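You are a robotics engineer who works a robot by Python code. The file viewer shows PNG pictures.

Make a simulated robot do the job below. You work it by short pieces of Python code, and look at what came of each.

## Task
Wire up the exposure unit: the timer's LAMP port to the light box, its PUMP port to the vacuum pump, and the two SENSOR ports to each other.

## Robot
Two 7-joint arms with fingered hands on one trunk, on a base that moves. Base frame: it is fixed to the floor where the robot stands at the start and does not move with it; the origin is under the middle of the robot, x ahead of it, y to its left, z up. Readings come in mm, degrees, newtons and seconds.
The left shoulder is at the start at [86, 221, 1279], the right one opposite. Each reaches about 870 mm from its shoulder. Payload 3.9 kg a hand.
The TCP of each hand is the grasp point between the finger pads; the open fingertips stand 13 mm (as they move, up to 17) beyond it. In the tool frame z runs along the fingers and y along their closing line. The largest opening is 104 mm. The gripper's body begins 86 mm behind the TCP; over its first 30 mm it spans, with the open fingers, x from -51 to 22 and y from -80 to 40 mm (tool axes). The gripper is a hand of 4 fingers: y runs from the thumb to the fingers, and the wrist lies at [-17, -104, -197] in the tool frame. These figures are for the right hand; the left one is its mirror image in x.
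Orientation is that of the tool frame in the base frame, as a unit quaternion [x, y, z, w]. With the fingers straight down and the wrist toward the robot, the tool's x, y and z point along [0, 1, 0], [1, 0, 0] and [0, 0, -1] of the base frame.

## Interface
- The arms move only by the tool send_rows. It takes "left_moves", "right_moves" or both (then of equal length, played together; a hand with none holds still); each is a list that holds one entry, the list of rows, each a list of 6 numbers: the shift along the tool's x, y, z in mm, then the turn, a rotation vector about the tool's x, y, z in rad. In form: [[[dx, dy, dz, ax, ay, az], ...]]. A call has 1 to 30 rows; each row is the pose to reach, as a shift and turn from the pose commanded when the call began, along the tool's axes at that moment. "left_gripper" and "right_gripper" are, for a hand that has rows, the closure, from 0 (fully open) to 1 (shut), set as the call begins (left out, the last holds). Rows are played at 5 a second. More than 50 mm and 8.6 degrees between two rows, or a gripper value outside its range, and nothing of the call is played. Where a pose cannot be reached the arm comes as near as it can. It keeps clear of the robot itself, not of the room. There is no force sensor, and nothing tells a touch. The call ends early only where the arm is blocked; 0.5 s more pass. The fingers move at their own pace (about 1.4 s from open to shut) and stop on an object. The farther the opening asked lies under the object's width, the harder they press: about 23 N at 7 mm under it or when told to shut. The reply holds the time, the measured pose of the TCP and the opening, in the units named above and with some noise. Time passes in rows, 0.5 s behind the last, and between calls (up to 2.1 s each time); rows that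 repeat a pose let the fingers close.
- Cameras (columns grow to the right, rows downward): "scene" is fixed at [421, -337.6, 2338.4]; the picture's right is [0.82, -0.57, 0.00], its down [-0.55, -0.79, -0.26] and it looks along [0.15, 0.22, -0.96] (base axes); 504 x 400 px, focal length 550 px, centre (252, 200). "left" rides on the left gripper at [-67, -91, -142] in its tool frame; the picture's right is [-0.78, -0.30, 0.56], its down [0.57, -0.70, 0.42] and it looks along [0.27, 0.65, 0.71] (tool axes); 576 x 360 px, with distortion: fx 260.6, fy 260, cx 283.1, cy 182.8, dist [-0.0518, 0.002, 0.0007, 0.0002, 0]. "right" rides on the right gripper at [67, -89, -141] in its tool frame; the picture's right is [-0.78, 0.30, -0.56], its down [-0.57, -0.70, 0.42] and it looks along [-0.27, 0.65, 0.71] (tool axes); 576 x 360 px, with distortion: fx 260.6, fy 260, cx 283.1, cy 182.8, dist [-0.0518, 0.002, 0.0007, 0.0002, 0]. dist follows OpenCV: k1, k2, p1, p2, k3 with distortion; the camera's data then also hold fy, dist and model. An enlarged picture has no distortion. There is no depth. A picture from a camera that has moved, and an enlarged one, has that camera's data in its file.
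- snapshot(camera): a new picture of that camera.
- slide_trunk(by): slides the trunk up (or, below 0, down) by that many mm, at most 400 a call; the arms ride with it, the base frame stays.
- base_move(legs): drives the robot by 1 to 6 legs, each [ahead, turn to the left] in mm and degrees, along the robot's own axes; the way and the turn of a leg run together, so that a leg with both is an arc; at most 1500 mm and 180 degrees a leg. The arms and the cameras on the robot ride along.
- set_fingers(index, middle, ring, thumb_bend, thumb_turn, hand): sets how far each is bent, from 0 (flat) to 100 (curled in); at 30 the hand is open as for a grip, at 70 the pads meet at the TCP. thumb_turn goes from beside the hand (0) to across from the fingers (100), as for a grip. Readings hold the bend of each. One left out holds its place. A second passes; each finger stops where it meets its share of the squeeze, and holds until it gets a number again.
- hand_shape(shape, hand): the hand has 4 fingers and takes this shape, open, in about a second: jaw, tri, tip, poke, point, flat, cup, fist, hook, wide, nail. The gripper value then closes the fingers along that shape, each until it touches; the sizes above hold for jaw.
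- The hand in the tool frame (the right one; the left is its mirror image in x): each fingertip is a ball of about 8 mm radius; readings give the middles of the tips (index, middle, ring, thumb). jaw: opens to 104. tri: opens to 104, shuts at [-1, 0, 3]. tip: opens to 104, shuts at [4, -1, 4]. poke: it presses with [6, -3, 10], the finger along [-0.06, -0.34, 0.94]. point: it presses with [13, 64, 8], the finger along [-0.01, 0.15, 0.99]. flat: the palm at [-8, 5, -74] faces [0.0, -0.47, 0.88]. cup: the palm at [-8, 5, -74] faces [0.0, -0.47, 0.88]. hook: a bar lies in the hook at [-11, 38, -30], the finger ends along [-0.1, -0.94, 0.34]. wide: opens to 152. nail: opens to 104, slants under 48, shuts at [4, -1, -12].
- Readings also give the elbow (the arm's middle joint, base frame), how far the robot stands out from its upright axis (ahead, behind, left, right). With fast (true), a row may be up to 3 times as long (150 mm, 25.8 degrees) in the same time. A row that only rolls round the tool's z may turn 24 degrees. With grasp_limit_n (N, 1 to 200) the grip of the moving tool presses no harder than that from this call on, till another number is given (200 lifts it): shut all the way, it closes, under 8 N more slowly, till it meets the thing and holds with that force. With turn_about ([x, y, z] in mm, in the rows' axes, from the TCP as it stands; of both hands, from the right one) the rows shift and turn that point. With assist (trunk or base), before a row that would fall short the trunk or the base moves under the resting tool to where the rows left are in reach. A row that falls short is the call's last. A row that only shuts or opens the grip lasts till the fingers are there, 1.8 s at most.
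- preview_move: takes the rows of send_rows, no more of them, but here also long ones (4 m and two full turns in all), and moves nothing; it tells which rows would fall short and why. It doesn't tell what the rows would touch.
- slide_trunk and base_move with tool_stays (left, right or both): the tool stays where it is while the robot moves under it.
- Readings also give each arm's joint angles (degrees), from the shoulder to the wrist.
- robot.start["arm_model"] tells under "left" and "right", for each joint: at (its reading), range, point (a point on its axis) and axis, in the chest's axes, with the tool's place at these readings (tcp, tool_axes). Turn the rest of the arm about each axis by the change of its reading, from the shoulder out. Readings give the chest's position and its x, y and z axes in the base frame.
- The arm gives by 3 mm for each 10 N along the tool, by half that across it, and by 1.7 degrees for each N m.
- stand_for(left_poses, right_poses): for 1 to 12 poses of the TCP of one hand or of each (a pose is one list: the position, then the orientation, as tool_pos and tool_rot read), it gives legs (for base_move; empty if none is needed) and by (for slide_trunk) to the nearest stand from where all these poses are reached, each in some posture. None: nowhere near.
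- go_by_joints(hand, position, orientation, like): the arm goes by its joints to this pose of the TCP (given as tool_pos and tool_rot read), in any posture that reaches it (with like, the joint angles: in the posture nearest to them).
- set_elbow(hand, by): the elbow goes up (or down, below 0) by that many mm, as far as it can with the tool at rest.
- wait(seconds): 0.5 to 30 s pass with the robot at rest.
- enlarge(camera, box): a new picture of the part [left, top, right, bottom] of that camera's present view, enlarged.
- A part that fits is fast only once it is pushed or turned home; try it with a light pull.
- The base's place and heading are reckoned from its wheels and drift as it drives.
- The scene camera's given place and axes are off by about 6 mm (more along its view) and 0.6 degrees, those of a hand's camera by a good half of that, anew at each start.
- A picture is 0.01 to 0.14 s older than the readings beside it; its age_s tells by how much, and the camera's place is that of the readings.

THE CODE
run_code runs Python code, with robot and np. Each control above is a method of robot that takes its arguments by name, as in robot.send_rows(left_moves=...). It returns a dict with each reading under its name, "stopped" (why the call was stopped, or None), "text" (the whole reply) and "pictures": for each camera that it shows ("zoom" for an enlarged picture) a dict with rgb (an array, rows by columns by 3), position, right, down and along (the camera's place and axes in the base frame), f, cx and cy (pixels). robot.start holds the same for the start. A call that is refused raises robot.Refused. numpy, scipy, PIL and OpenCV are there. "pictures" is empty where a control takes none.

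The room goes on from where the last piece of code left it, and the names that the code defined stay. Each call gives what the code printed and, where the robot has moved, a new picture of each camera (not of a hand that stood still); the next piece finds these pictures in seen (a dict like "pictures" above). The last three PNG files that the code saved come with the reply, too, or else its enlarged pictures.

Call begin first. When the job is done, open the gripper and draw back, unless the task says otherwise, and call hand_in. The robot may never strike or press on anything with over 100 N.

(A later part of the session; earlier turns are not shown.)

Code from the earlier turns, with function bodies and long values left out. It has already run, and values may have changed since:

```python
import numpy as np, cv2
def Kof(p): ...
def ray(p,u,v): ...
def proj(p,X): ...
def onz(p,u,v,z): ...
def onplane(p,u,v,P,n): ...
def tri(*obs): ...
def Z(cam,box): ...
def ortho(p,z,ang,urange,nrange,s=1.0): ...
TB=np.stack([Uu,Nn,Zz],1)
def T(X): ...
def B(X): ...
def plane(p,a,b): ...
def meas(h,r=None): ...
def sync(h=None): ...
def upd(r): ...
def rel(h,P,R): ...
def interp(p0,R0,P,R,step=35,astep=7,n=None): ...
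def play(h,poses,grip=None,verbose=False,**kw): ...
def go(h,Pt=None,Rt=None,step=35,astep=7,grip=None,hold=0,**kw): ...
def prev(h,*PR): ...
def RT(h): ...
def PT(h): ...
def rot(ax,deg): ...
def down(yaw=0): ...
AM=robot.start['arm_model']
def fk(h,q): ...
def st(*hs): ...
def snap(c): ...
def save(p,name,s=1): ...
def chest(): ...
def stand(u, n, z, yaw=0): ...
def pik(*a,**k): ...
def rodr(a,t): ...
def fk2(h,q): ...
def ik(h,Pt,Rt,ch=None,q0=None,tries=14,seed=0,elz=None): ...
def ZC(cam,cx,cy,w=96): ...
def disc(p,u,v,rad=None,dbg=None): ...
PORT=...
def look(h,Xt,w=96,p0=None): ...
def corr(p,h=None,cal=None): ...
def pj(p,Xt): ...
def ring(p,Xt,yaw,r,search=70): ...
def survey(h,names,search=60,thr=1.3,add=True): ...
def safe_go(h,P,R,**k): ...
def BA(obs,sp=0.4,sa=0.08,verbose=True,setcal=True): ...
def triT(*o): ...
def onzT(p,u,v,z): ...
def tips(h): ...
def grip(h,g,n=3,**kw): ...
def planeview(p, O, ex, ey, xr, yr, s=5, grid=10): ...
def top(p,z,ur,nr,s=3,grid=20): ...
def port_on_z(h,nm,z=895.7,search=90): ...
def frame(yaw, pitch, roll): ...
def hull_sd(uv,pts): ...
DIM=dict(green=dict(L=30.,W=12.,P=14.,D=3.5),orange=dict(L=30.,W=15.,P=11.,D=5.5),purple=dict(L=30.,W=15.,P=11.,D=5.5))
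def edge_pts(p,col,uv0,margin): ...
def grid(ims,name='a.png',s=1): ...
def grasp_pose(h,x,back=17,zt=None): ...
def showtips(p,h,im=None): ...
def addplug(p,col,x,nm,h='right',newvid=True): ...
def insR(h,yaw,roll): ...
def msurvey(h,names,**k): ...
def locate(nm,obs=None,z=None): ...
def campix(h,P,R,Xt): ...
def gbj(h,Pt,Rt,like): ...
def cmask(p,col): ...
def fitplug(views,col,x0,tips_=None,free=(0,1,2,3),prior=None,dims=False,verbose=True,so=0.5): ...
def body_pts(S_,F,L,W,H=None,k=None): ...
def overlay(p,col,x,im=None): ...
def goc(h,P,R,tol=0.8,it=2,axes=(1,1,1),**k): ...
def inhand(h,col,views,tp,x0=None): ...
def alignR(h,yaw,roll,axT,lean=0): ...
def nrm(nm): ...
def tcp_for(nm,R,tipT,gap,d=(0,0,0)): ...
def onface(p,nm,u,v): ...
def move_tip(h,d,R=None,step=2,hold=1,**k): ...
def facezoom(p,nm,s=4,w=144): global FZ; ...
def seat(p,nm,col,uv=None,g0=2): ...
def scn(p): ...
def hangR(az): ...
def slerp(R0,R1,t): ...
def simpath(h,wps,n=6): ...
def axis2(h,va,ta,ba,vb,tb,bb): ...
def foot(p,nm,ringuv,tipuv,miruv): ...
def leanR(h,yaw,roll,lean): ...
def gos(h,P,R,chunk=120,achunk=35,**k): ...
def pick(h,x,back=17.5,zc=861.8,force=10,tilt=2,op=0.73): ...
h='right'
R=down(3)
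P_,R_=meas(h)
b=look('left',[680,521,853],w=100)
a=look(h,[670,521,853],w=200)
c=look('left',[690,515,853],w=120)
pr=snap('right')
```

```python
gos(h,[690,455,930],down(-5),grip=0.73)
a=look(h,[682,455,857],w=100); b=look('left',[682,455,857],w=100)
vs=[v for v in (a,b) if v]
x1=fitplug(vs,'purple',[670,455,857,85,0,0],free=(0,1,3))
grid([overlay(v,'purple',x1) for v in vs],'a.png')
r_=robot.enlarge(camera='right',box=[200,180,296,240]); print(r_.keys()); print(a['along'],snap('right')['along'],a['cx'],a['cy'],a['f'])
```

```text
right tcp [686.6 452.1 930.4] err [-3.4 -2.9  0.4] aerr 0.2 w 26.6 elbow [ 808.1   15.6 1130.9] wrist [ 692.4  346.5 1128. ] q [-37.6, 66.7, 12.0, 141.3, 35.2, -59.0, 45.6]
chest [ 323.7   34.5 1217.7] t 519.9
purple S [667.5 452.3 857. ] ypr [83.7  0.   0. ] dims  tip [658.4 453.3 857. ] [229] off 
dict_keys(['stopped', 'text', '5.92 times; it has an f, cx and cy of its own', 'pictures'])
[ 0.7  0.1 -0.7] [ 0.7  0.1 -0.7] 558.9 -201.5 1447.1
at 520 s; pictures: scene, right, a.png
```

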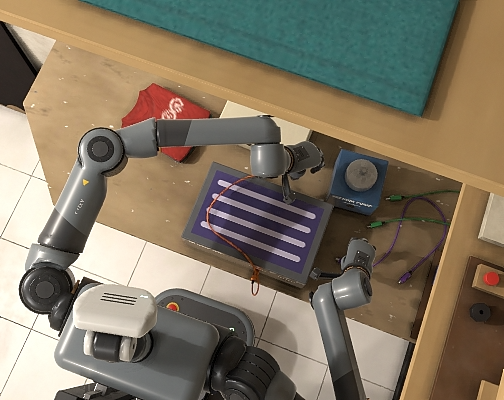

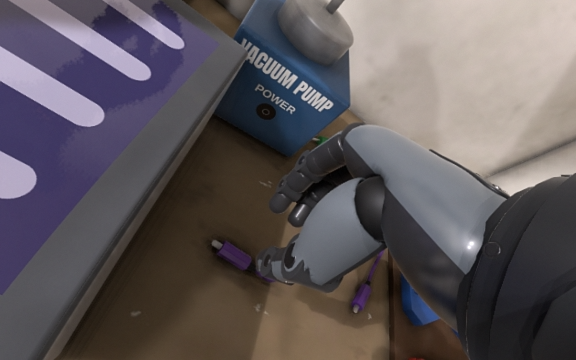

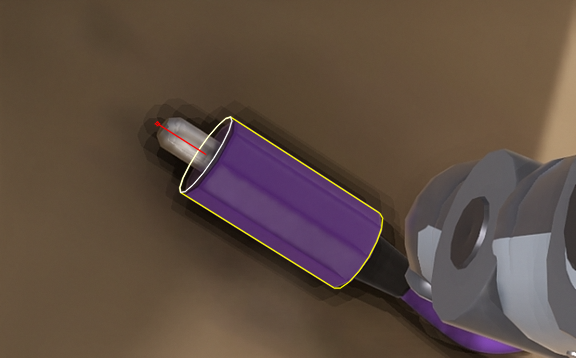

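```python
def canon(p,h):
    pc=dict(corr(p)); P,R=p['tool']; Rc=TB@(down(-90) if h=='right' else down(90)); M=Rc@R.T
    pc['position']=M@(pc['position']-P)
    for k in ('right','down','along'): pc[k]=M@pc[k]
    pc['corr']=True; return pc
def inh(h,col,y0=-0.5,extra=[],tp=None):
    # plug pose in the hand from the hand's own camera: canonical frame n = pin side, z = -tool z
    sg=1 if h=='right' else -1
    P,R=meas(h); p=look(h,T(P+R@np.array([sg*8,0,3])),w=96); p['tool']=(P,R)
    vs=[canon(p,h)]
    for e in extra:
        e=dict(e); e['tool']=(P,R); vs.append(canon(e,h))
    x=fitplug(vs,col,[sg*y0,17.5,-4,0,0,0],tp,free=(0,1,2,3,4) if extra else (1,2,3,4),prior={3:(0,3),4:(0,6)},verbose=False,so=0.7)
    ax=frame(*x[3:6])[:,0]; Rc=(down(-90) if h=='right' else down(90))
    s=Rc.T@x[:3]; a_=Rc.T@ax; mid=s-a_*abs(s[0])/abs(a_[0])
    print('shoulder',s,'axis',np.round(a_,3).tolist(),'at x=0',mid,'yaw/pitch',x[3:5])
    return s+DIM[col]['P']*a_,a_,[overlay(v,col,x) for v in vs]
v0,v1=pick(h,x1,back=17.5,force=5)
tipT,axT,ims=inh(h,'purple')
grid([v0,v1]+ims,'a.png')
```

```text
right tcp [682.2 448.7 902.6] err [-2.7 -1.7  0.8] aerr 0.5 w 26.7 elbow [ 808.8   23.5 1125. ] wrist [ 685.9  349.6 1103.9] q [-35.3, 66.6, 5.6, 139.3, 31.2, -59.1, 48.0]
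chest [ 323.7   34.7 1217.7] t 520.5
right tcp [683.9 449.9 871.8] err [-2.5 -0.6  1. ] aerr 0.3 w 26.7 elbow [ 805.8   24.8 1117.8] wrist [ 690.7  351.  1072.2] q [-33.7, 65.5, -0.1, 135.5, 27.3, -55.5, 48.6]
chest [ 325.4   34.6 1217.1] t 523.0
right tcp [683.4 449.4 862.2] err [-3.  -1.1  0.4] aerr 0.2 w 26.8 elbow [ 803.4   25.  1111.1] wrist [ 690.   350.9 1064.1] q [-33.0, 64.8, -1.8, 134.5, 25.8, -54.7, 48.7]
chest [ 325.2   34.2 1217.2] t 524.2
right tcp [683.1 449.6 862.2] err [-3.3 -0.9  0.4] aerr 0.4 w 8.6 elbow [ 803.4   25.  1111.1] wrist [ 689.8  351.5 1064.5] q [-32.9, 64.9, -1.8, 134.5, 25.9, -54.8, 48.7]
chest [ 325.1   34.4 1217.1] t 526.3
tri 8.6 [66.0, 67.0, 100.0, 68.0, 100.0] [[7.1, 13.4, 3.7], [-11.3, 12.9, 4.2], [-29.9, -6.4, -61.9], [0.2, -13.3, 2.7]]
right tcp [683.5 448.8 891.4] err [-2.9 -1.7 -0.4] aerr 0.2 w 8.1 elbow [ 808.4   24.5 1123.4] wrist [ 690.7  350.9 1093.2] q [-34.9, 66.5, 4.0, 137.9, 30.6, -57.5, 48.0]
chest [ 325.6   34.7 1217.1] t 528.0
tri 8.1 [66.0, 67.0, 100.0, 68.0, 100.0] [[7.1, 13.4, 3.7], [-11.3, 12.9, 4.2], [-29.9, -6.4, -61.9], [0.2, -13.3, 2.7]]
shoulder [13.6 -0.5  5.5] axis [0.999, 0.038, -0.018] at x=0 [ 0.  -1.   5.7] yaw/pitch [-2.2  1. ]
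at 528 s; pictures: scene, right, a.png
```

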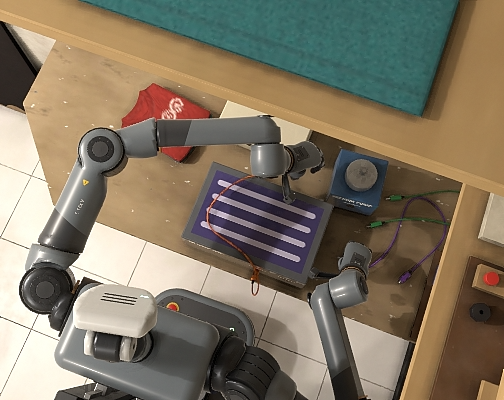

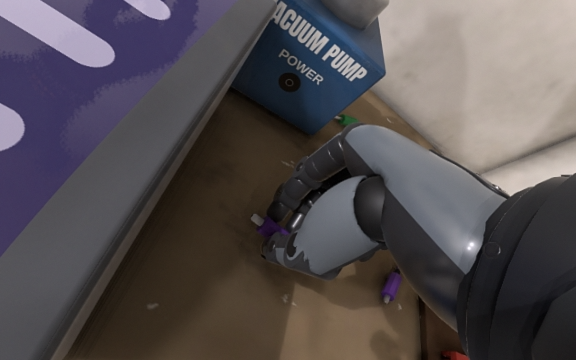

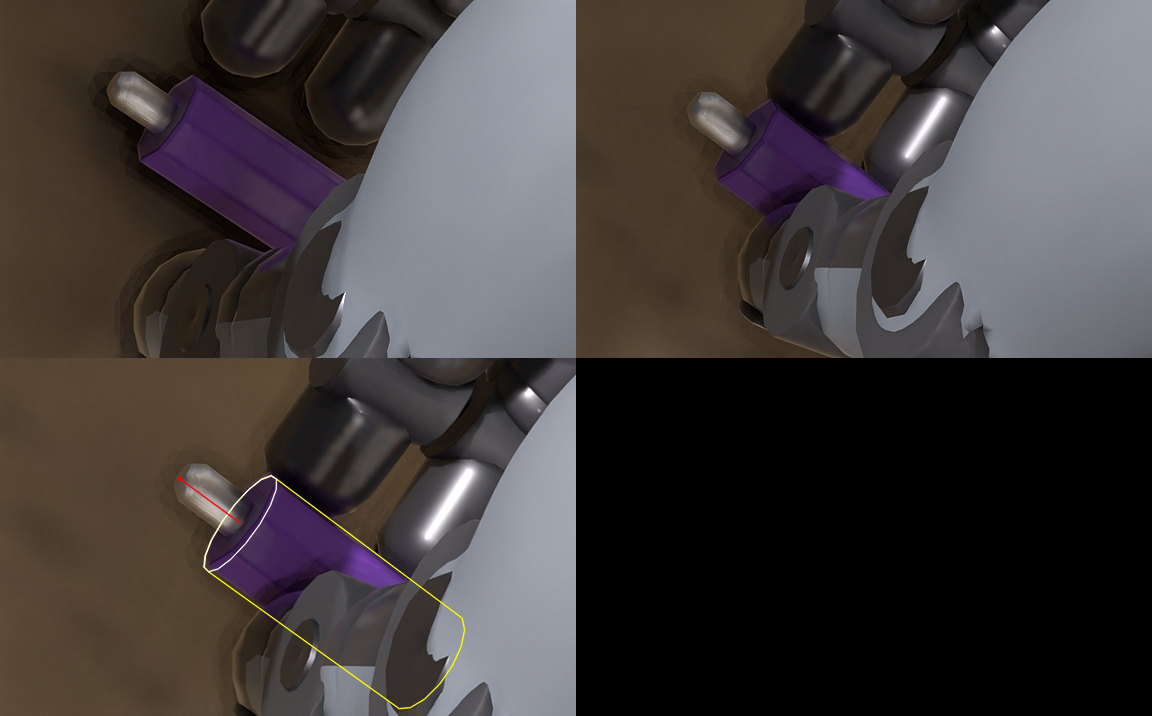

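```python
for P_,yw in [((500,600,1030),-38),((470,560,1030),-45),((470,540,1020),-50),((480,520,1020),-60)]:
    print(P_,yw,campix('left',P_,down(yw),[603,480,966]),campix('left',P_,down(yw),PORT['VP'])[0])
simpath('right',[([680,460,1000],down(-20)),([650,470,1000],slerp(down(-20),insR('right',0,45),0.5)),([620,480,985],insR('right',0,45)),([604,480,966],insR('right',0,45)),([660,520,980],insR('right',5.7,55)),([651,560,900],insR('right',5.7,58))])
```

```text
(500, 600, 1030) -38 (array([552., 175.]), array([ 497.,  488., 1172.])) [407. 149.]
(470, 560, 1030) -45 (array([462., 119.]), array([ 454.,  449., 1172.])) [365. 128.]
(470, 540, 1020) -50 (array([417., 110.]), array([ 444.,  431., 1162.])) [336. 128.]
(480, 520, 1020) -60 (array([367., 122.]), array([ 436.,  417., 1162.])) [302. 147.]
fail [680, 460, 1000] 4
at 528 s; pictures: none, as the robot has not moved
```

```python
print(np.round(AM['right']['range']))
R45=insR('right',0,45)
simpath('right',[([720,500,930],down(-20)),([720,510,980],slerp(down(-20),R45,0.5)),([660,525,1000],R45),([620,525,985],R45),([604,525,966],R45),([660,530,980],insR('right',5.7,55)),([651,560,900],insR('right',5.7,58))])
pik('right',[604,525,966],R45);pik('right',[604,525,966],insR('right',0,60))
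```

```text
[[ -66.  170.]
 [ -23.  147.]
 [-147.  147.]
 [   2.  144.]
 [-164.  164.]
 [-115.  115.]
 [-172.  172.]]
[720 500 930] m 12 [-22.  64.   4. 132.  31. -70.  56.] elbow [ 808.   64. 1097.] wrist [ 700.  396. 1127.]
[720 510 980] m 20 [-15.  99.   5. 124.  77. -70.  93.] elbow [ 833.  130. 1259.] wrist [ 728.  461. 1198.]
[ 660  525 1000] m 26 [ 33. 101. -38. 118. 105. -76. 120.] elbow [ 825.  176. 1277.] wrist [ 725.  508. 1213.]
[620 525 985] m 22 [ 48.  99. -54. 122. 102. -72. 127.] elbow [ 822.  193. 1278.] wrist [ 685.  508. 1198.]
[604 525 966] m 21 [ 49.  97. -58. 123.  99. -70. 130.] elbow [ 821.  203. 1269.] wrist [ 669.  508. 1179.]
[660 530 980] m 34 [ 36.  98. -44. 110. 114. -73. 105.] elbow [ 825.  187. 1263.] wrist [ 762.  523. 1178.]
[651 560 900] m 43 [ 31.  82. -43.  99. 104. -72. 103.] elbow [ 817.  220. 1190.] wrist [ 764.  554. 1093.]
  margin 42 [ 50.  94. -62. 102. -77.  72. -71.] elbow [ 820.  211. 1259.]
  margin 42 [ 66.  96. -81. 102. -73.  68. -72.] elbow [ 815.  216. 1281.]
  margin 40 [ 39.  91. -48. 101. -80.  75. -70.] elbow [ 822.  208. 1239.]
  margin 22 [ 27.  90. -33. 122.  94. -78. 131.] elbow [ 826.  196. 1225.]
  margin 47 [ 36.  95. -54.  97. -61.  66. -86.] elbow [ 826.  194. 1245.]
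  margin 46 [ 56.  98. -79.  98. -55.  62. -89.] elbow [ 821.  201. 1273.]
  margin 43 [ 22.  89. -34.  95. -68.  72. -83.] elbow [ 828.  187. 1211.]
  margin 28 [ 13.  87. -18. 116. 105. -74. 119.] elbow [ 830.  176. 1200.]
at 528 s; pictures: none, as the robot has not moved
```

```python
gos('left',[478,565,1030],down(-44))
gos(h,[720,500,930],down(-20),step=20,astep=5)
gos(h,[720,510,980],slerp(down(-20),R45,0.5),step=20,astep=5)
gos(h,[660,525,1000],R45,step=20,astep=5)
gos(h,[620,525,981],R45,step=15,hold=1); tips(h)
b=look('left',PT(h)+[0,5,-3],w=96)
tipT,axT,ims=inh(h,'purple',extra=[b])
grid(ims,'a.png')
```

```text
left tcp [ 476.6  564.1 1030.8] err [-1.4 -0.9  0.8] aerr 0.3 w 26.1 elbow [  70.4  406.3 1278.6] wrist [ 392.9  499.8 1227. ] q [95.5, 31.3, -82.3, 83.4, -99.1, 50.5, -147.4]
chest [ 325.4   34.6 1217.1] t 528.8
right tcp [719.1 501.2 930.1] err [-0.9  1.2  0.1] aerr 0.3 w 8.0 elbow [ 817.7   65.6 1113.3] wrist [ 699.2  397.4 1129.2] q [-22.9, 68.7, 3.6, 132.6, 32.4, -67.7, 59.0]
chest [ 325.6   35.2 1216.6] t 530.0
right tcp [718.  510.2 981.1] err [-2.   0.2  1.1] aerr 0.4 w 8.8 elbow [ 816.8  132.7 1110.3] wrist [ 725.6  462.2 1198.7] q [-3.8, 67.9, 6.4, 124.1, 58.7, -95.8, 83.6]
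chest [ 325.5   35.  1217.1] t 532.8
right tcp [ 656.8  523.4 1000.6] err [-3.2 -1.6  0.6] aerr 0.4 w 8.8 elbow [ 821.2  173.6 1148.1] wrist [ 721.7  507.4 1212.4] q [9.6, 74.8, -2.1, 117.1, 86.9, -99.2, 123.1]
chest [ 324.9   33.8 1217.4] t 536.1
right tcp [617.4 524.  981.2] err [-2.6 -1.   0.2] aerr 0.5 w 8.8 elbow [ 814.4  184.8 1135. ] wrist [ 682.4  508.  1193.6] q [12.5, 71.9, -8.1, 120.4, 83.5, -97.8, 128.3]
chest [ 324.7   33.6 1217.5] t 537.3
tri 8.8 [66.0, 67.0, 100.0, 68.0, 100.0] [[8.1, 14.0, 2.9], [-11.3, 12.9, 4.2], [-29.9, -6.4, -61.9], [-0.2, -12.7, 3.1]]
shoulder [15.2 -1.1  5.6] axis [0.99, -0.089, -0.11] at x=0 [0.  0.3 7.3] yaw/pitch [5.1 6.3]
at 538 s; pictures: scene, right, left, a.png
```

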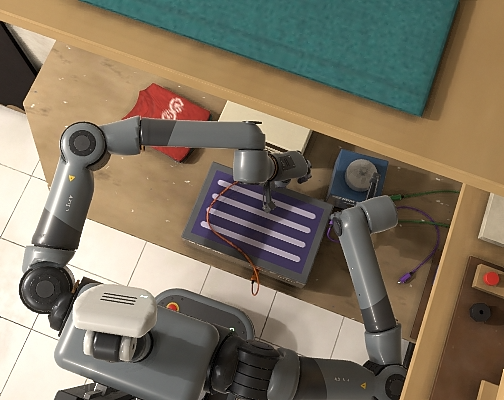

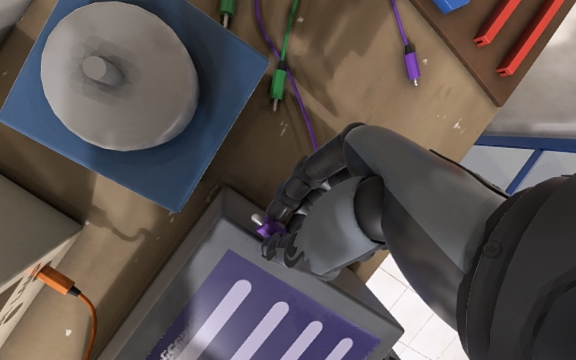

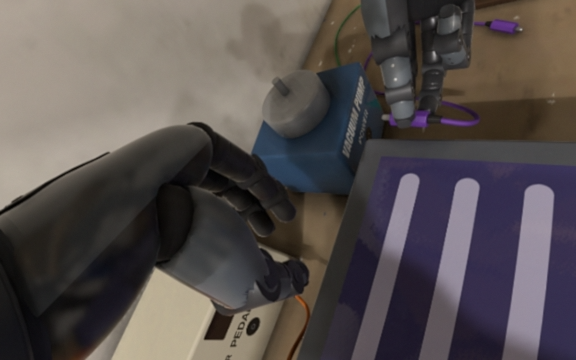

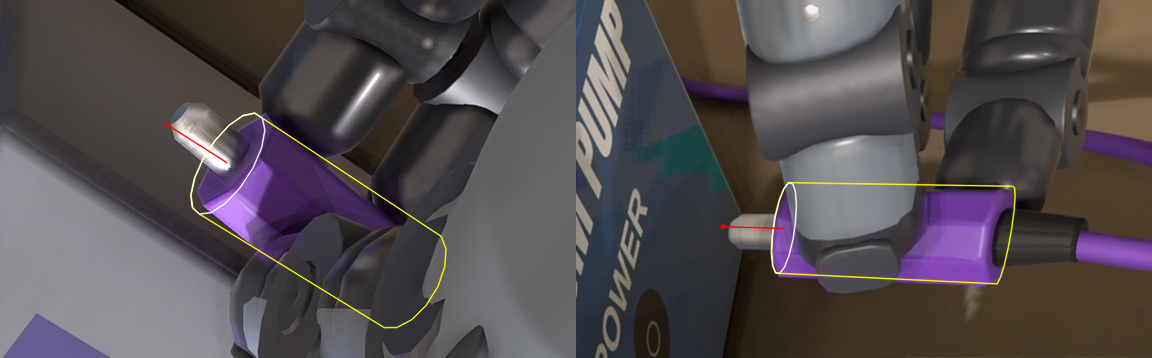

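```python
pr=snap('right'); im=top(pr,960.6,(570,630),(490,580),s=8,grid=10)
Rp=leanR('right',0.3,45,3)
goc(h,[611,525,972.5],Rp,step=4,hold=1); st(h)
b=look('left',PT(h)+[0,5,-3],w=96)
tipT,axT,ims=inh(h,'purple',extra=[b])
grid(ims,'a.png'); save(im,'b.png')
```

```text
right tcp [610.2 524.8 974.3] err [ 0.5 -0.2  5.6] aerr 0.4 w 9.8 elbow [ 813.7  179.7 1128.5] wrist [ 675.   496.2 1184.9] q [9.9, 71.3, -7.8, 123.0, 80.2, -94.5, 131.2]
chest [ 325.4   32.7 1217.4] t 540.1
shoulder [14.7 -0.6  8.3] axis [0.995, -0.095, -0.01] at x=0 [0.  0.8 8.4] yaw/pitch [5.5 0.6]
at 540 s; pictures: scene, right, a.png, b.png
```

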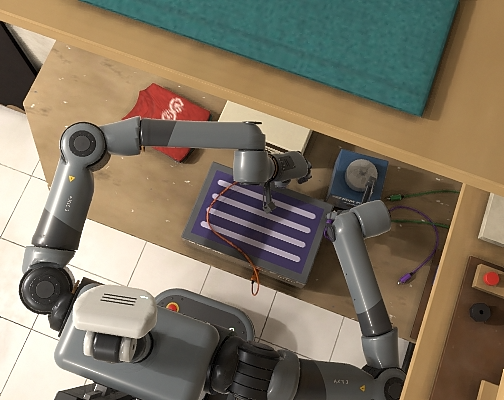

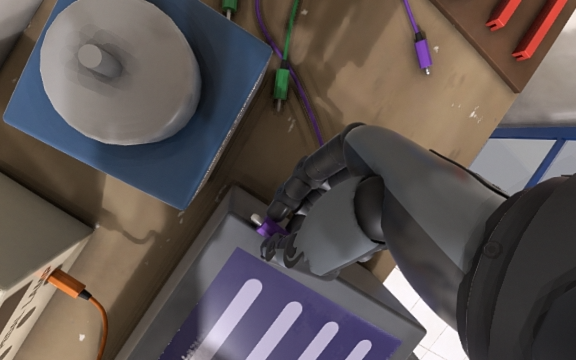

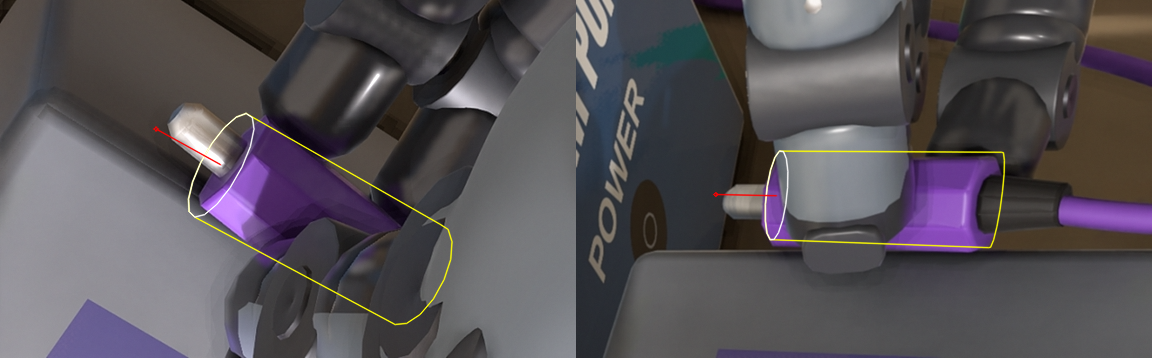

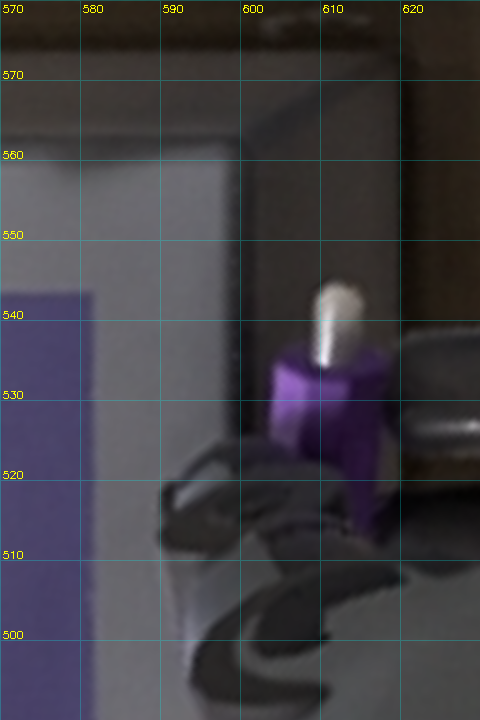

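```python
tips(h)
go(h,PT(h)+[6,0,8],Rp,step=3,hold=1); st(h); tips(h)
b=look('left',PT(h)+[0,5,-3],w=96)
P,R=meas(h); a=look(h,T(P+R@np.array([8,0,3])),w=96)
save(a,'a.png',2); save(b,'b.png',2)
```

```text
tri 9.8 [67.0, 69.0, 100.0, 68.0, 100.0] [[7.7, 12.6, 3.3], [-11.1, 9.7, 3.3], [-29.9, -6.4, -61.9], [0.7, -13.5, 4.0]]
right tcp [612.7 524.2 976.1] err [-3.  -0.8 -0.6] aerr 0.1 w 8.0 elbow [ 816.1  181.1 1132.1] wrist [ 678.   498.9 1189. ] q [9.9, 71.7, -7.1, 122.8, 81.1, -95.1, 130.9]
chest [ 325.9   34.9 1217.7] t 541.5
tri 8.0 [65.0, 68.0, 100.0, 68.0, 100.0] [[7.9, 13.8, 3.8], [-11.0, 11.0, 2.4], [-29.9, -6.4, -61.9], [0.7, -13.5, 4.0]]
at 542 s; pictures: scene, right, a.png, b.png
```

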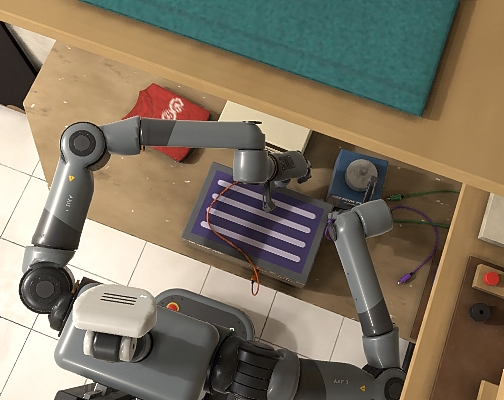

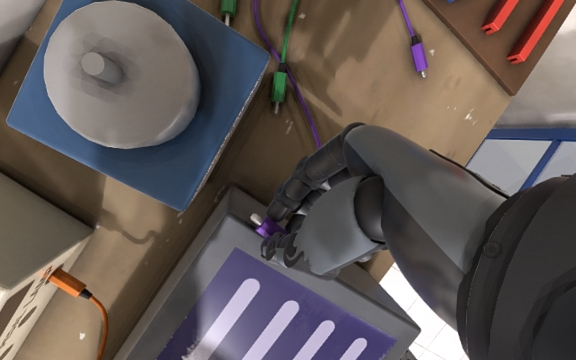

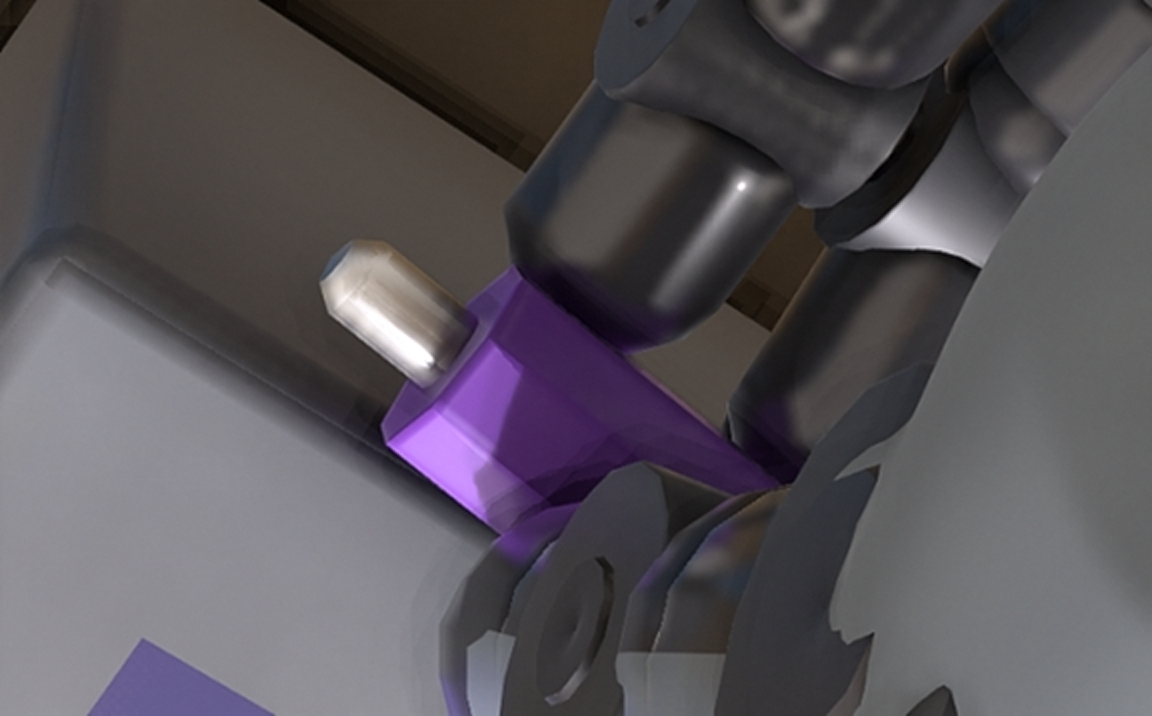

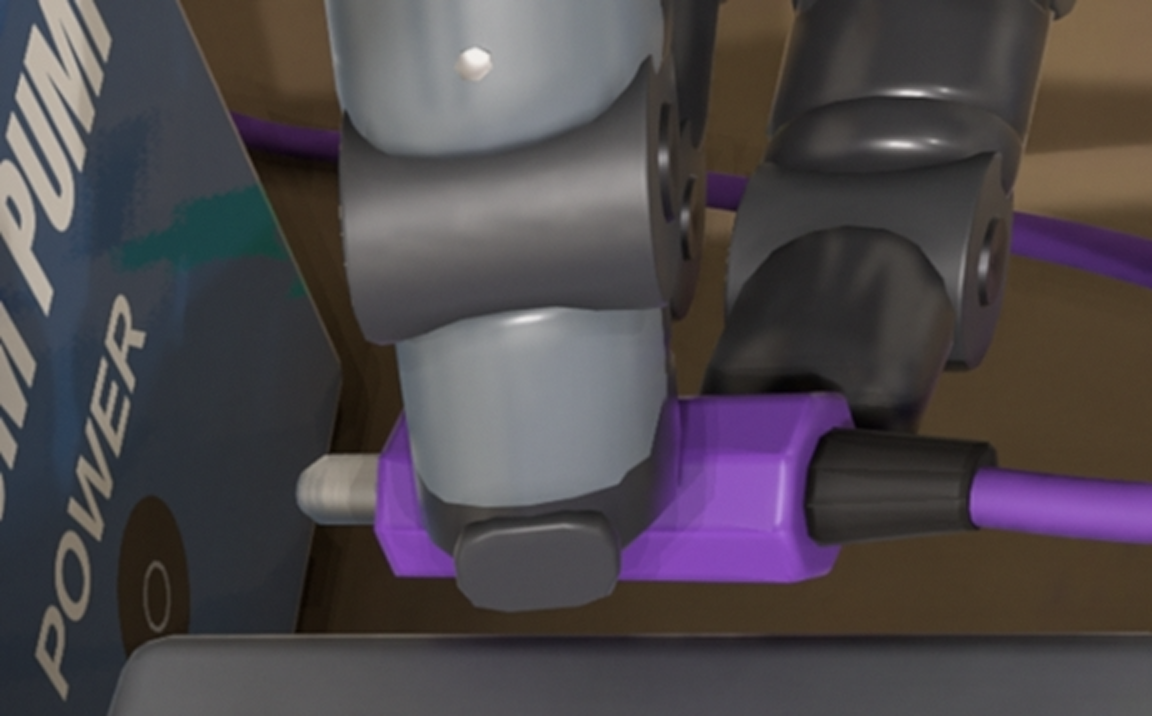

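```python
tipT,axT=axis2(h,a,(337/2,262/2),(455/2,352/2),b,(297/2,488/2),(378/2,488/2))
R18=insR('right',0.3,18)
print(prev(h,([612,525,990],Rp),([597,525,985],R18),([596,525,970],R18)).split('\n')[0])
simpath('right',[([612,525,990],Rp),([597,525,985],R18),([596,525,970],R18)])
```

```text
tip [606.9 547.8 972.4] [0.8 0.8] axis [0.074, 0.996, -0.051] cond 0.73 | tool tip [23.2 -1.5  7.9] axis [0.995, 0.091, 0.033]
every row is in reach
[612 525 990] m 19 [ 41.  99. -47. 125. 100. -71. 131.] elbow [ 824.  186. 1276.] wrist [ 677.  498. 1202.]
[597 525 985] m 15 [ 78.  87. -84. 129.  83. -90. 150.] elbow [ 796.  261. 1289.] wrist [ 559.  508. 1204.]
[596 525 970] m 15 [ 75.  86. -83. 129.  81. -89. 151.] elbow [ 796.  264. 1280.] wrist [ 558.  508. 1189.]
at 542 s; pictures: scene
```

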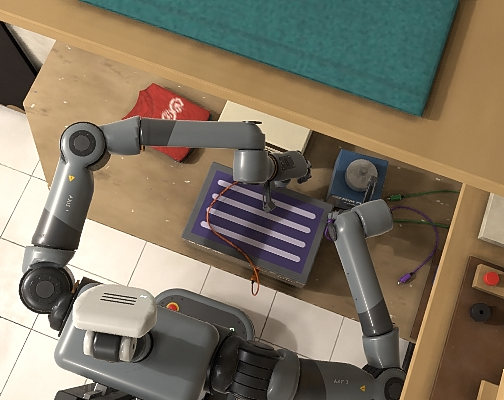

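```python
print(campix('left',[410,555,1020],down(-48),[595,530,966]))
gos('left',[410,555,1020],down(-48))
go(h,PT(h)+[0,0,10],Rp,step=5)
R18=insR('right',0.3,18)
ctr=tipT-24.2*axT
P=np.array([594.5,520,966.5+9])-R18@ctr; print(P)
goc(h,P,R18,step=10,astep=4,hold=1); st(h); tips(h)
b=look('left',PT(h)+[0,5,-5],w=96)
P,R=meas(h); a=look(h,T(P+R@np.array([8,0,3])),w=96)
save(a,'a.png',2); save(b,'b.png',2)
```

```text
(array([390.,  73.]), array([ 388.,  445., 1162.]))
left tcp [ 407.5  555.  1019.1] err [-2.5  0.  -0.9] aerr 0.5 w 26.1 elbow [   1.   388.1 1275.8] wrist [ 321.8  498.3 1217. ] q [90.7, 44.0, -82.3, 94.0, -96.8, 47.7, -155.7]
chest [ 326.3   35.  1217.7] t 543.1
[600.2 520.9 981.1]
right tcp [601.7 518.9 981. ] err [-2.8 -2.7 -0.3] aerr 0.2 w 7.9 elbow [ 803.6  248.7 1180.5] wrist [ 563.7  503.4 1199.2] q [37.1, 76.2, -39.2, 128.2, 70.9, -108.3, 145.8]
chest [ 326.1   34.4 1217.6] t 546.9
tri 7.9 [65.0, 68.0, 100.0, 68.0, 100.0] [[7.9, 13.8, 3.8], [-11.0, 11.0, 2.4], [-29.9, -6.4, -61.9], [0.0, -12.3, 2.4]]
at 547 s; pictures: scene, right, left, a.png, b.png
```

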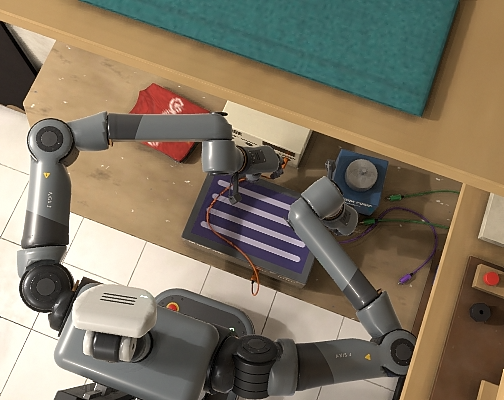

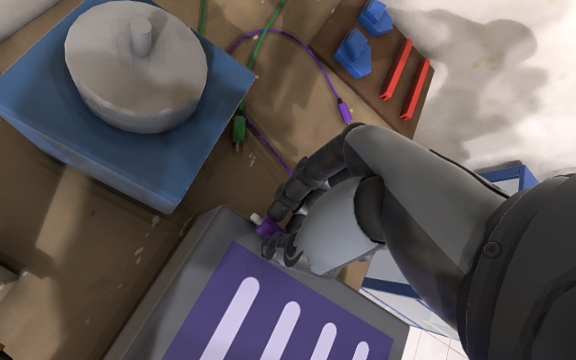

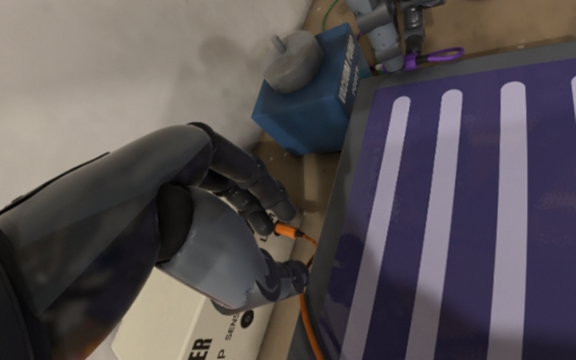

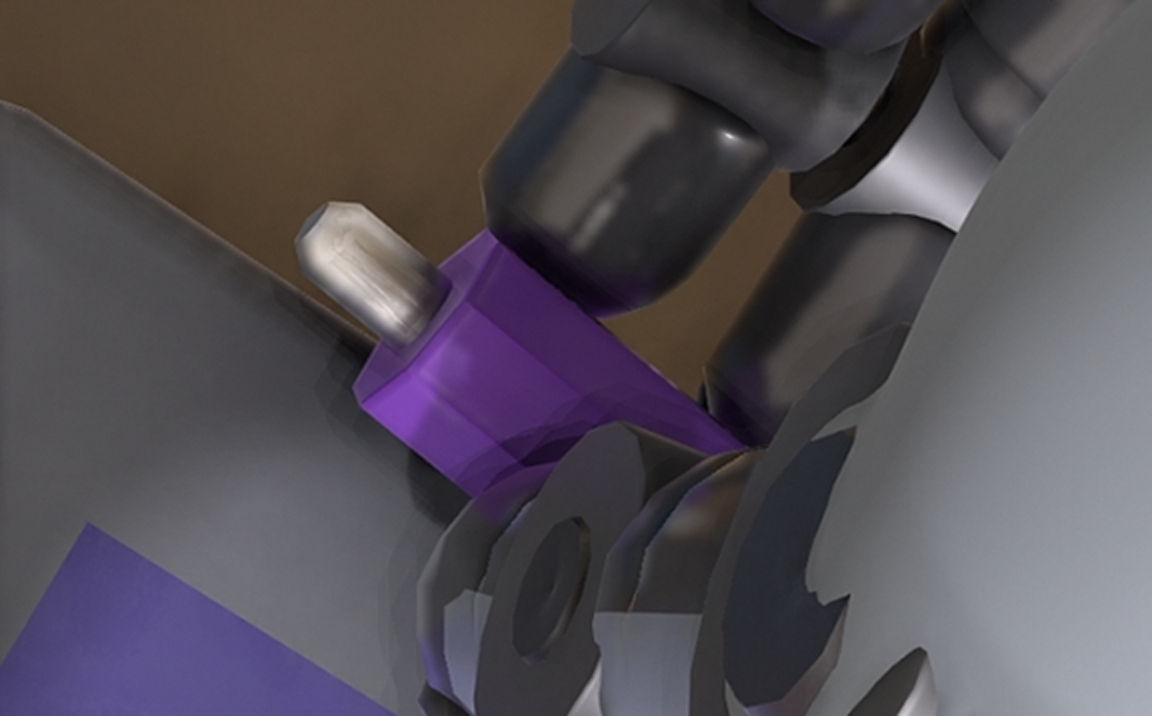

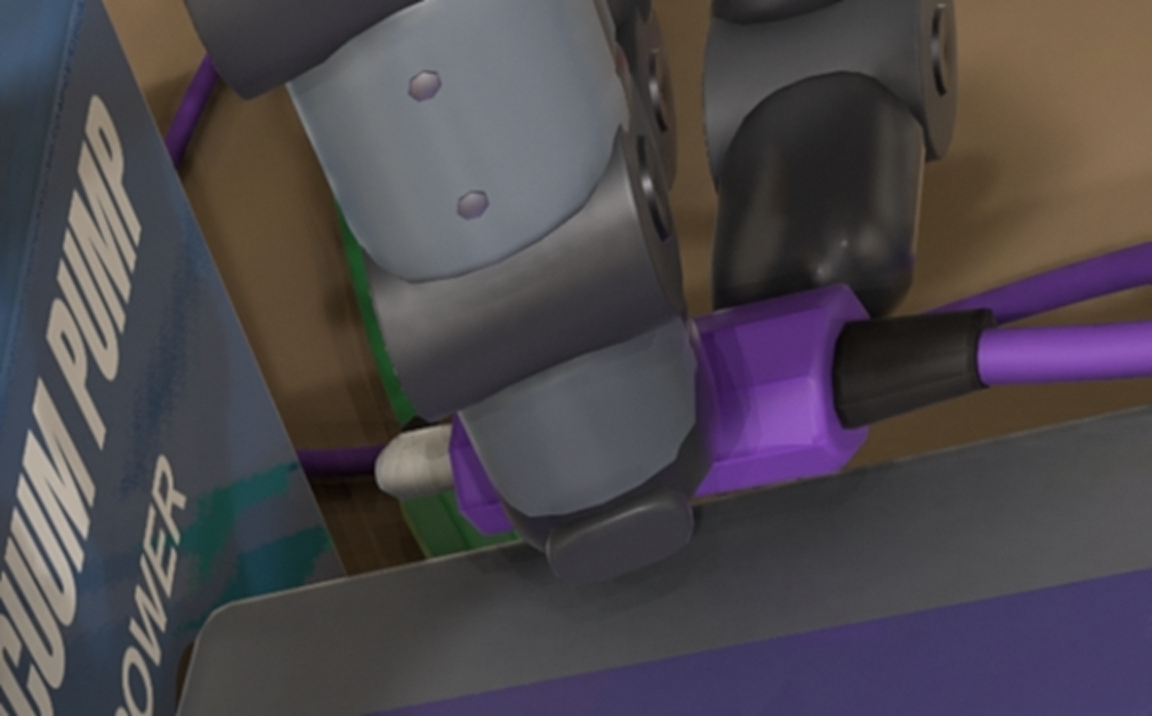

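```python
tipT,axT=axis2(h,a,(313/2,222/2),(425/2,315/2),b,(376/2,468/2),(455/2,458/2))
print([onzT(a,*uv,960) for uv in [(15,55),(100,112),(180,170)]]); print([onzT(b,*uv,960) for uv in [(125,300),(400,238),(570,203)]])
P,R=meas(h); print('ctr',T(P+R@(tipT-24.2*axT)))
```

```text
tip [600.2 543.3 973.6] [1.2 1.2] axis [0.077, 0.995, 0.064] cond 0.51 | tool tip [24.4  0.9  7.5] axis [0.995, 0.057, -0.086]
[array([598.6, 560.1, 960. ]), array([598.7, 547. , 960. ]), array([598.2, 534. , 960. ])]
[array([603. , 559.1, 960. ]), array([603.9, 510.7, 960. ]), array([603.6, 485.7, 960. ])]
ctr [598.3 519.2 972. ]
at 547 s; pictures: none, as the robot has not moved
```

```python
c=ZC('left',384,87,96); save(c,'a.png',2)
pr=snap('right'); print(pj(pr,[581.5,543.3,960.6]))
```

```text
[233.  241.3]
at 547 s; pictures: a.png
```

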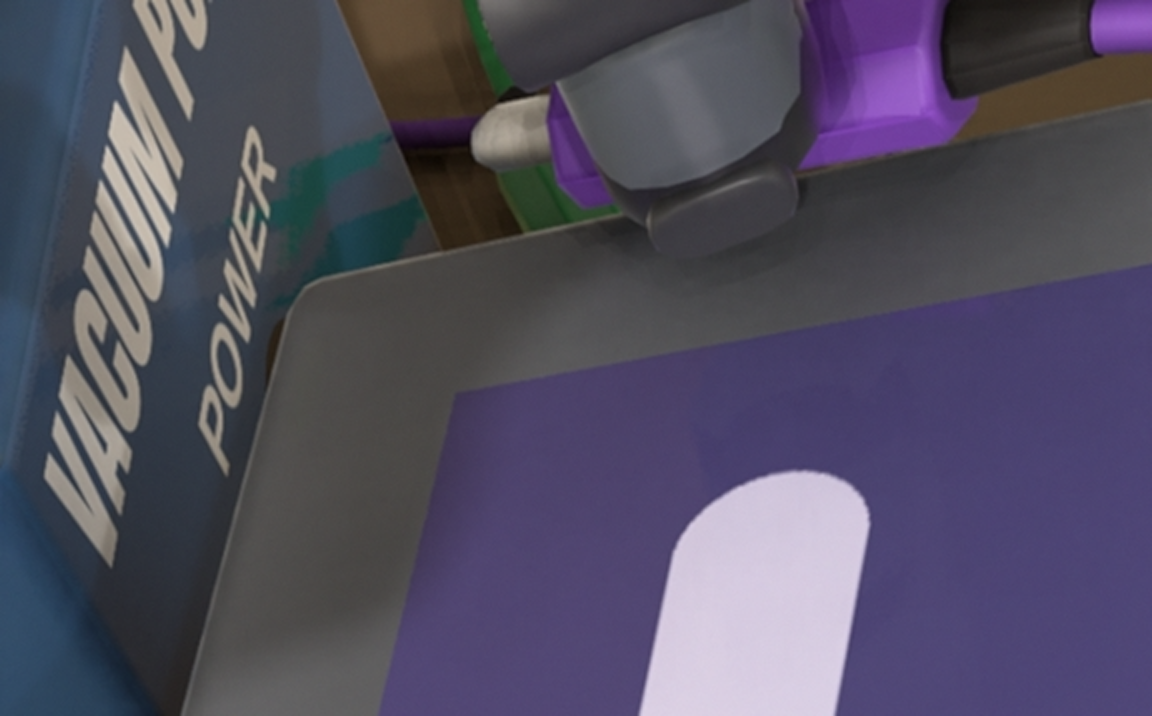

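```python
print(triT((a,87/2,523/2),(c,455/2,393/2)))
print(triT((a,87/2,523/2),(c,455/2,393/2))[0]-[0,0,0], onzT(a,87/2,523/2,960.6), onzT(c,455/2,393/2,960.6))
```

```text
(array([579.5, 543.4, 965.3]), array([1.4, 1.4]))
[579.5 543.4 965.3] [579.2 543.3 960.6] [585.3 544.9 960.6]
at 547 s; pictures: none, as the robot has not moved
```

```python
go(h,PT(h)+[-1,0,3],R18,hold=0); go(h,PT(h)+[-4,0,0],R18,hold=1); st(h)
for i in range(5):
    go(h,PT(h)+[0,0,-1.5],R18,hold=1); e=T(meas(h)[0])-PT(h); print(PT(h),e)
    if e[2]>1.3: break
b=look('left',PT(h)+[0,5,-5],w=96)
P,R=meas(h); a=look(h,T(P+R@np.array([8,0,3])),w=96)
grid([a,b],'a.png')
```

```text
right tcp [595.7 521.5 984.6] err [-3.9 -0.1  0.3] aerr 0.2 w 7.9 elbow [ 805.8  250.7 1192.4] wrist [ 558.   503.1 1204.6] q [41.7, 78.2, -43.0, 128.6, 73.6, -106.8, 147.2]
chest [ 325.2   33.4 1215.5] t 548.0
[599.5 521.6 982.8] [-1.6 -1.1  1.3]
at 549 s; pictures: scene, right, a.png
```

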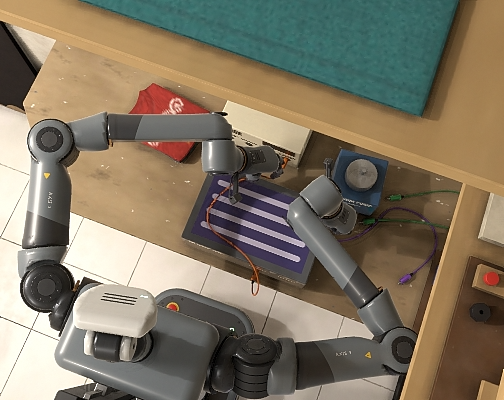

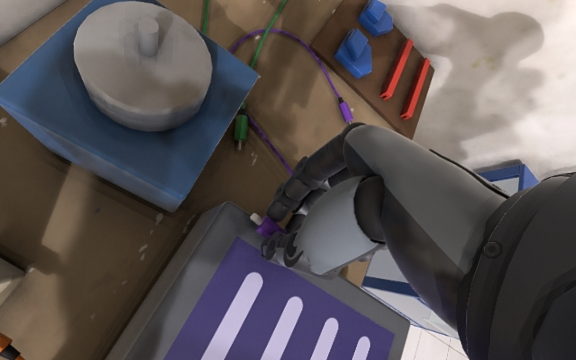

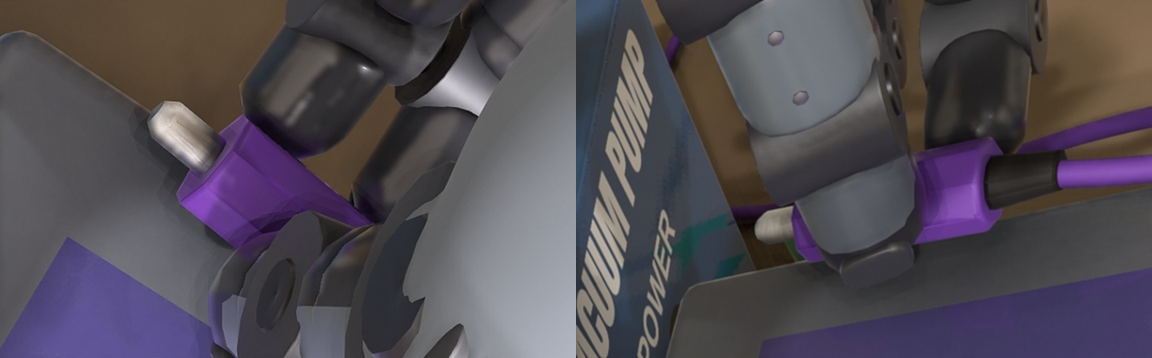

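```python
go(h,PT(h)+[-1.5,0,0],R18,hold=1)
for i in range(4):
    go(h,PT(h)+[0,0,-1.5],R18,hold=1); e=T(meas(h)[0])-PT(h); print(PT(h),e,T(meas(h)[0]))
    if e[2]>2.2: break
b=look('left',PT(h)+[0,5,-5],w=96)
P,R=meas(h); a=look(h,T(P+R@np.array([8,0,3])),w=96); tips(h)
grid([a,b],'a.png')
```

```text
[598.  521.6 981.3] [-2.2 -0.3  0.8] [595.8 521.3 982.1]
[598.  521.6 979.8] [-2.7 -0.8  0.2] [595.3 520.7 980. ]
[598.  521.6 978.3] [-2.3 -1.   0.3] [595.7 520.6 978.6]
[598.  521.6 976.8] [-2.2 -1.1  1.3] [595.9 520.5 978.1]
tri 8.1 [66.0, 68.0, 100.0, 68.0, 100.0] [[7.8, 12.9, 4.6], [-11.0, 11.0, 2.4], [-29.9, -6.4, -61.9], [0.2, -12.5, 3.8]]
at 552 s; pictures: scene, right, a.png
```

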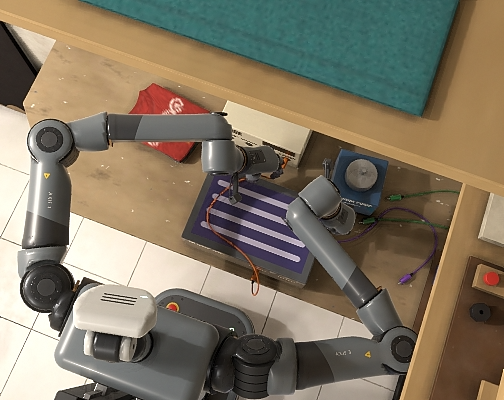

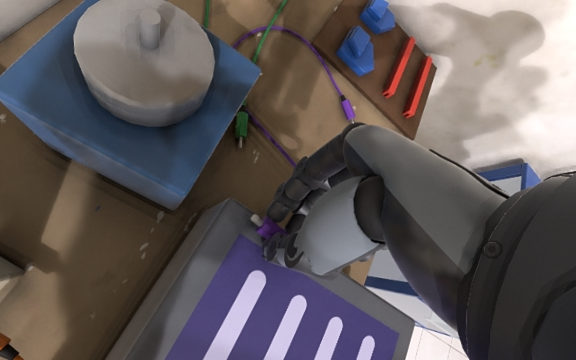

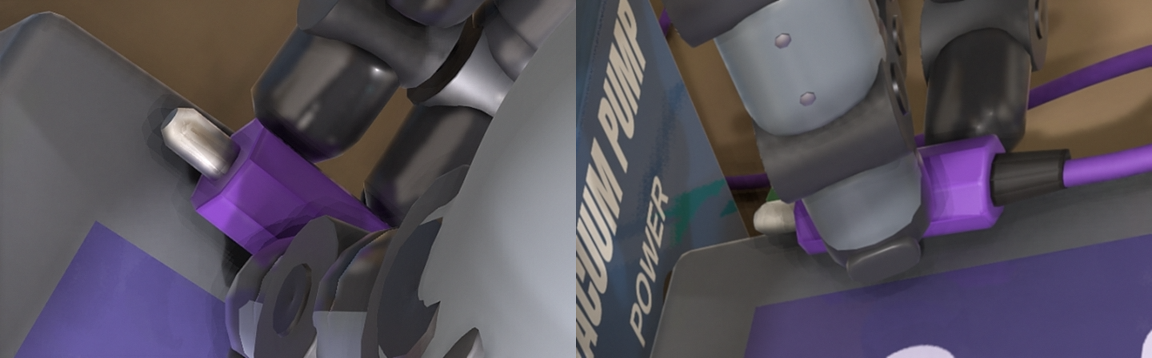

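```python
go(h,PT(h)+[0,0,0.5],R18); grip(h,0.835,n=4); st(h); tips(h)
b=look('left',PT(h)+[0,5,-5],w=96)
P,R=meas(h); a=look(h,T(P+R@np.array([8,0,3])),w=96)
x=fitplug([a,b],'purple',[592,535,970,0,0,0],free=(0,1,2,3,4),so=1.0)
grid([a,b,overlay(a,'purple',x),overlay(b,'purple',x)],'a.png')
```

```text
right tcp [596.7 521.2 976.8] err [-1.3 -0.4 -0.5] aerr 0.2 w 16.8 elbow [ 805.6  248.  1189.3] wrist [ 557.5  502.2 1196.8] q [41.1, 77.8, -43.7, 128.6, 72.6, -106.2, 147.5]
chest [ 325.5   33.3 1215.5] t 553.4
tri 16.8 [65.0, 64.0, 100.0, 64.0, 100.0] [[8.0, 14.5, 4.1], [-10.9, 15.2, 2.7], [-29.9, -6.4, -61.9], [-0.3, -17.1, 3.9]]
purple S [585.7 533.4 972.6] ypr [21.9  2.1  0. ] dims  tip [582.2 541.9 973. ] [358, 214] off [-0.5 -0.3  0.8 -0.3]
at 554 s; pictures: scene, right, a.png
```

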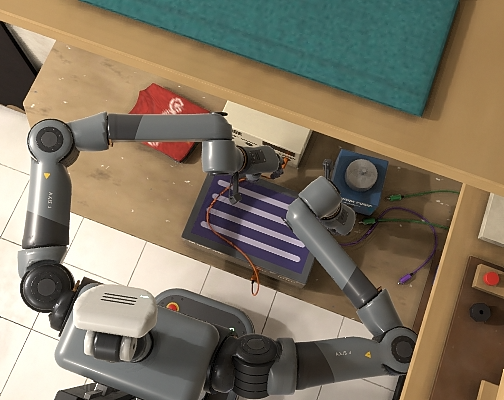

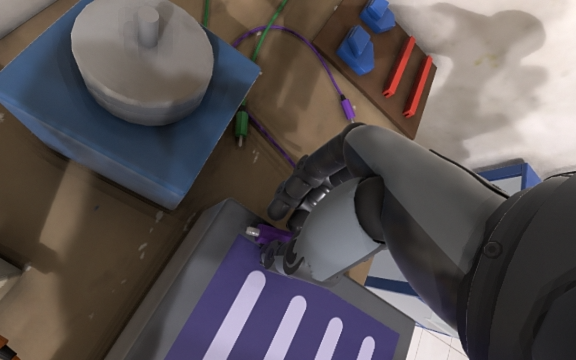

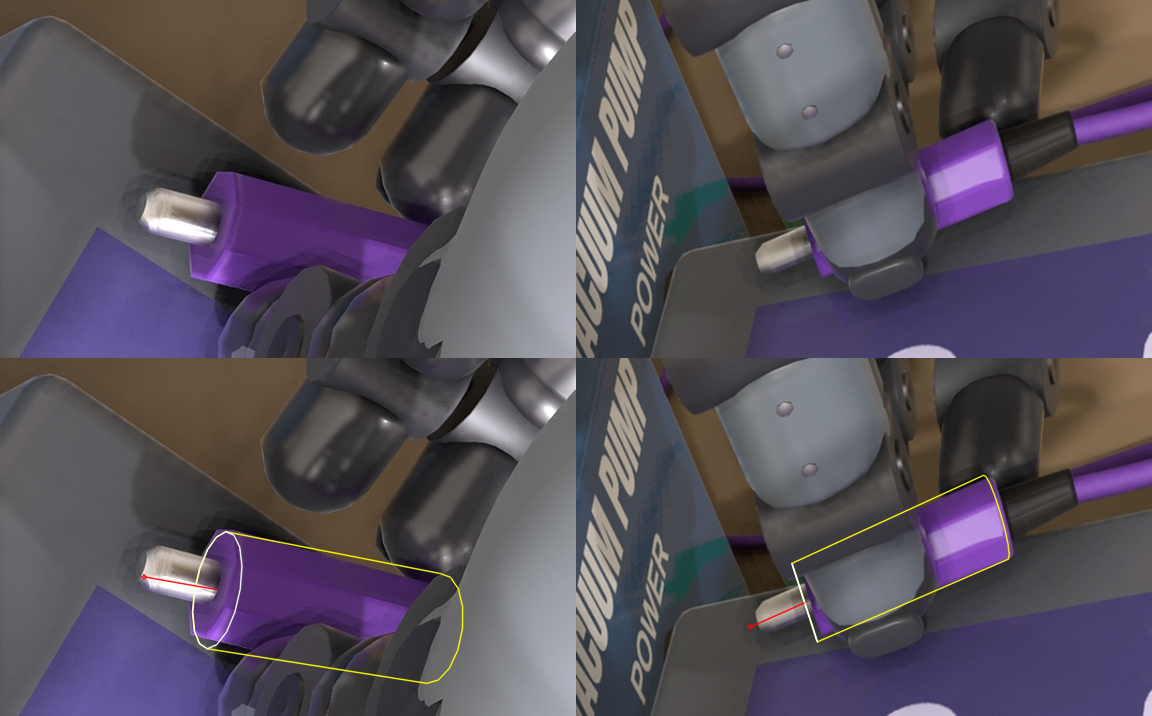

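```python
go(h,PT(h)+[0,-2.8,-3.3],R18,step=1.5,hold=1); st(h)
b0=look('left',PT(h)+[0,5,-3],w=96)
P,R=meas(h); a0=look(h,T(P+R@np.array([8,0,3])),w=96)
x=fitplug([a0,b0],'purple',x,free=(0,1,2,3,4),so=1.0)
grid([a0,b0],'a.png')
```

```text
right tcp [595.7 517.2 973.7] err [-2.3 -1.6 -0.3] aerr 0.2 w 16.8 elbow [ 803.9  246.8 1187.7] wrist [ 556.9  499.1 1193.3] q [40.5, 78.0, -43.8, 129.2, 72.3, -105.9, 147.8]
chest [ 325.5   33.3 1215.5] t 555.4
purple S [583.9 532.8 975.7] ypr [18.5  0.1  0. ] dims  tip [581.  541.5 975.8] [396, 195] off [-1.1 -1.   1.3  0. ]
at 555 s; pictures: scene, right, a.png
```

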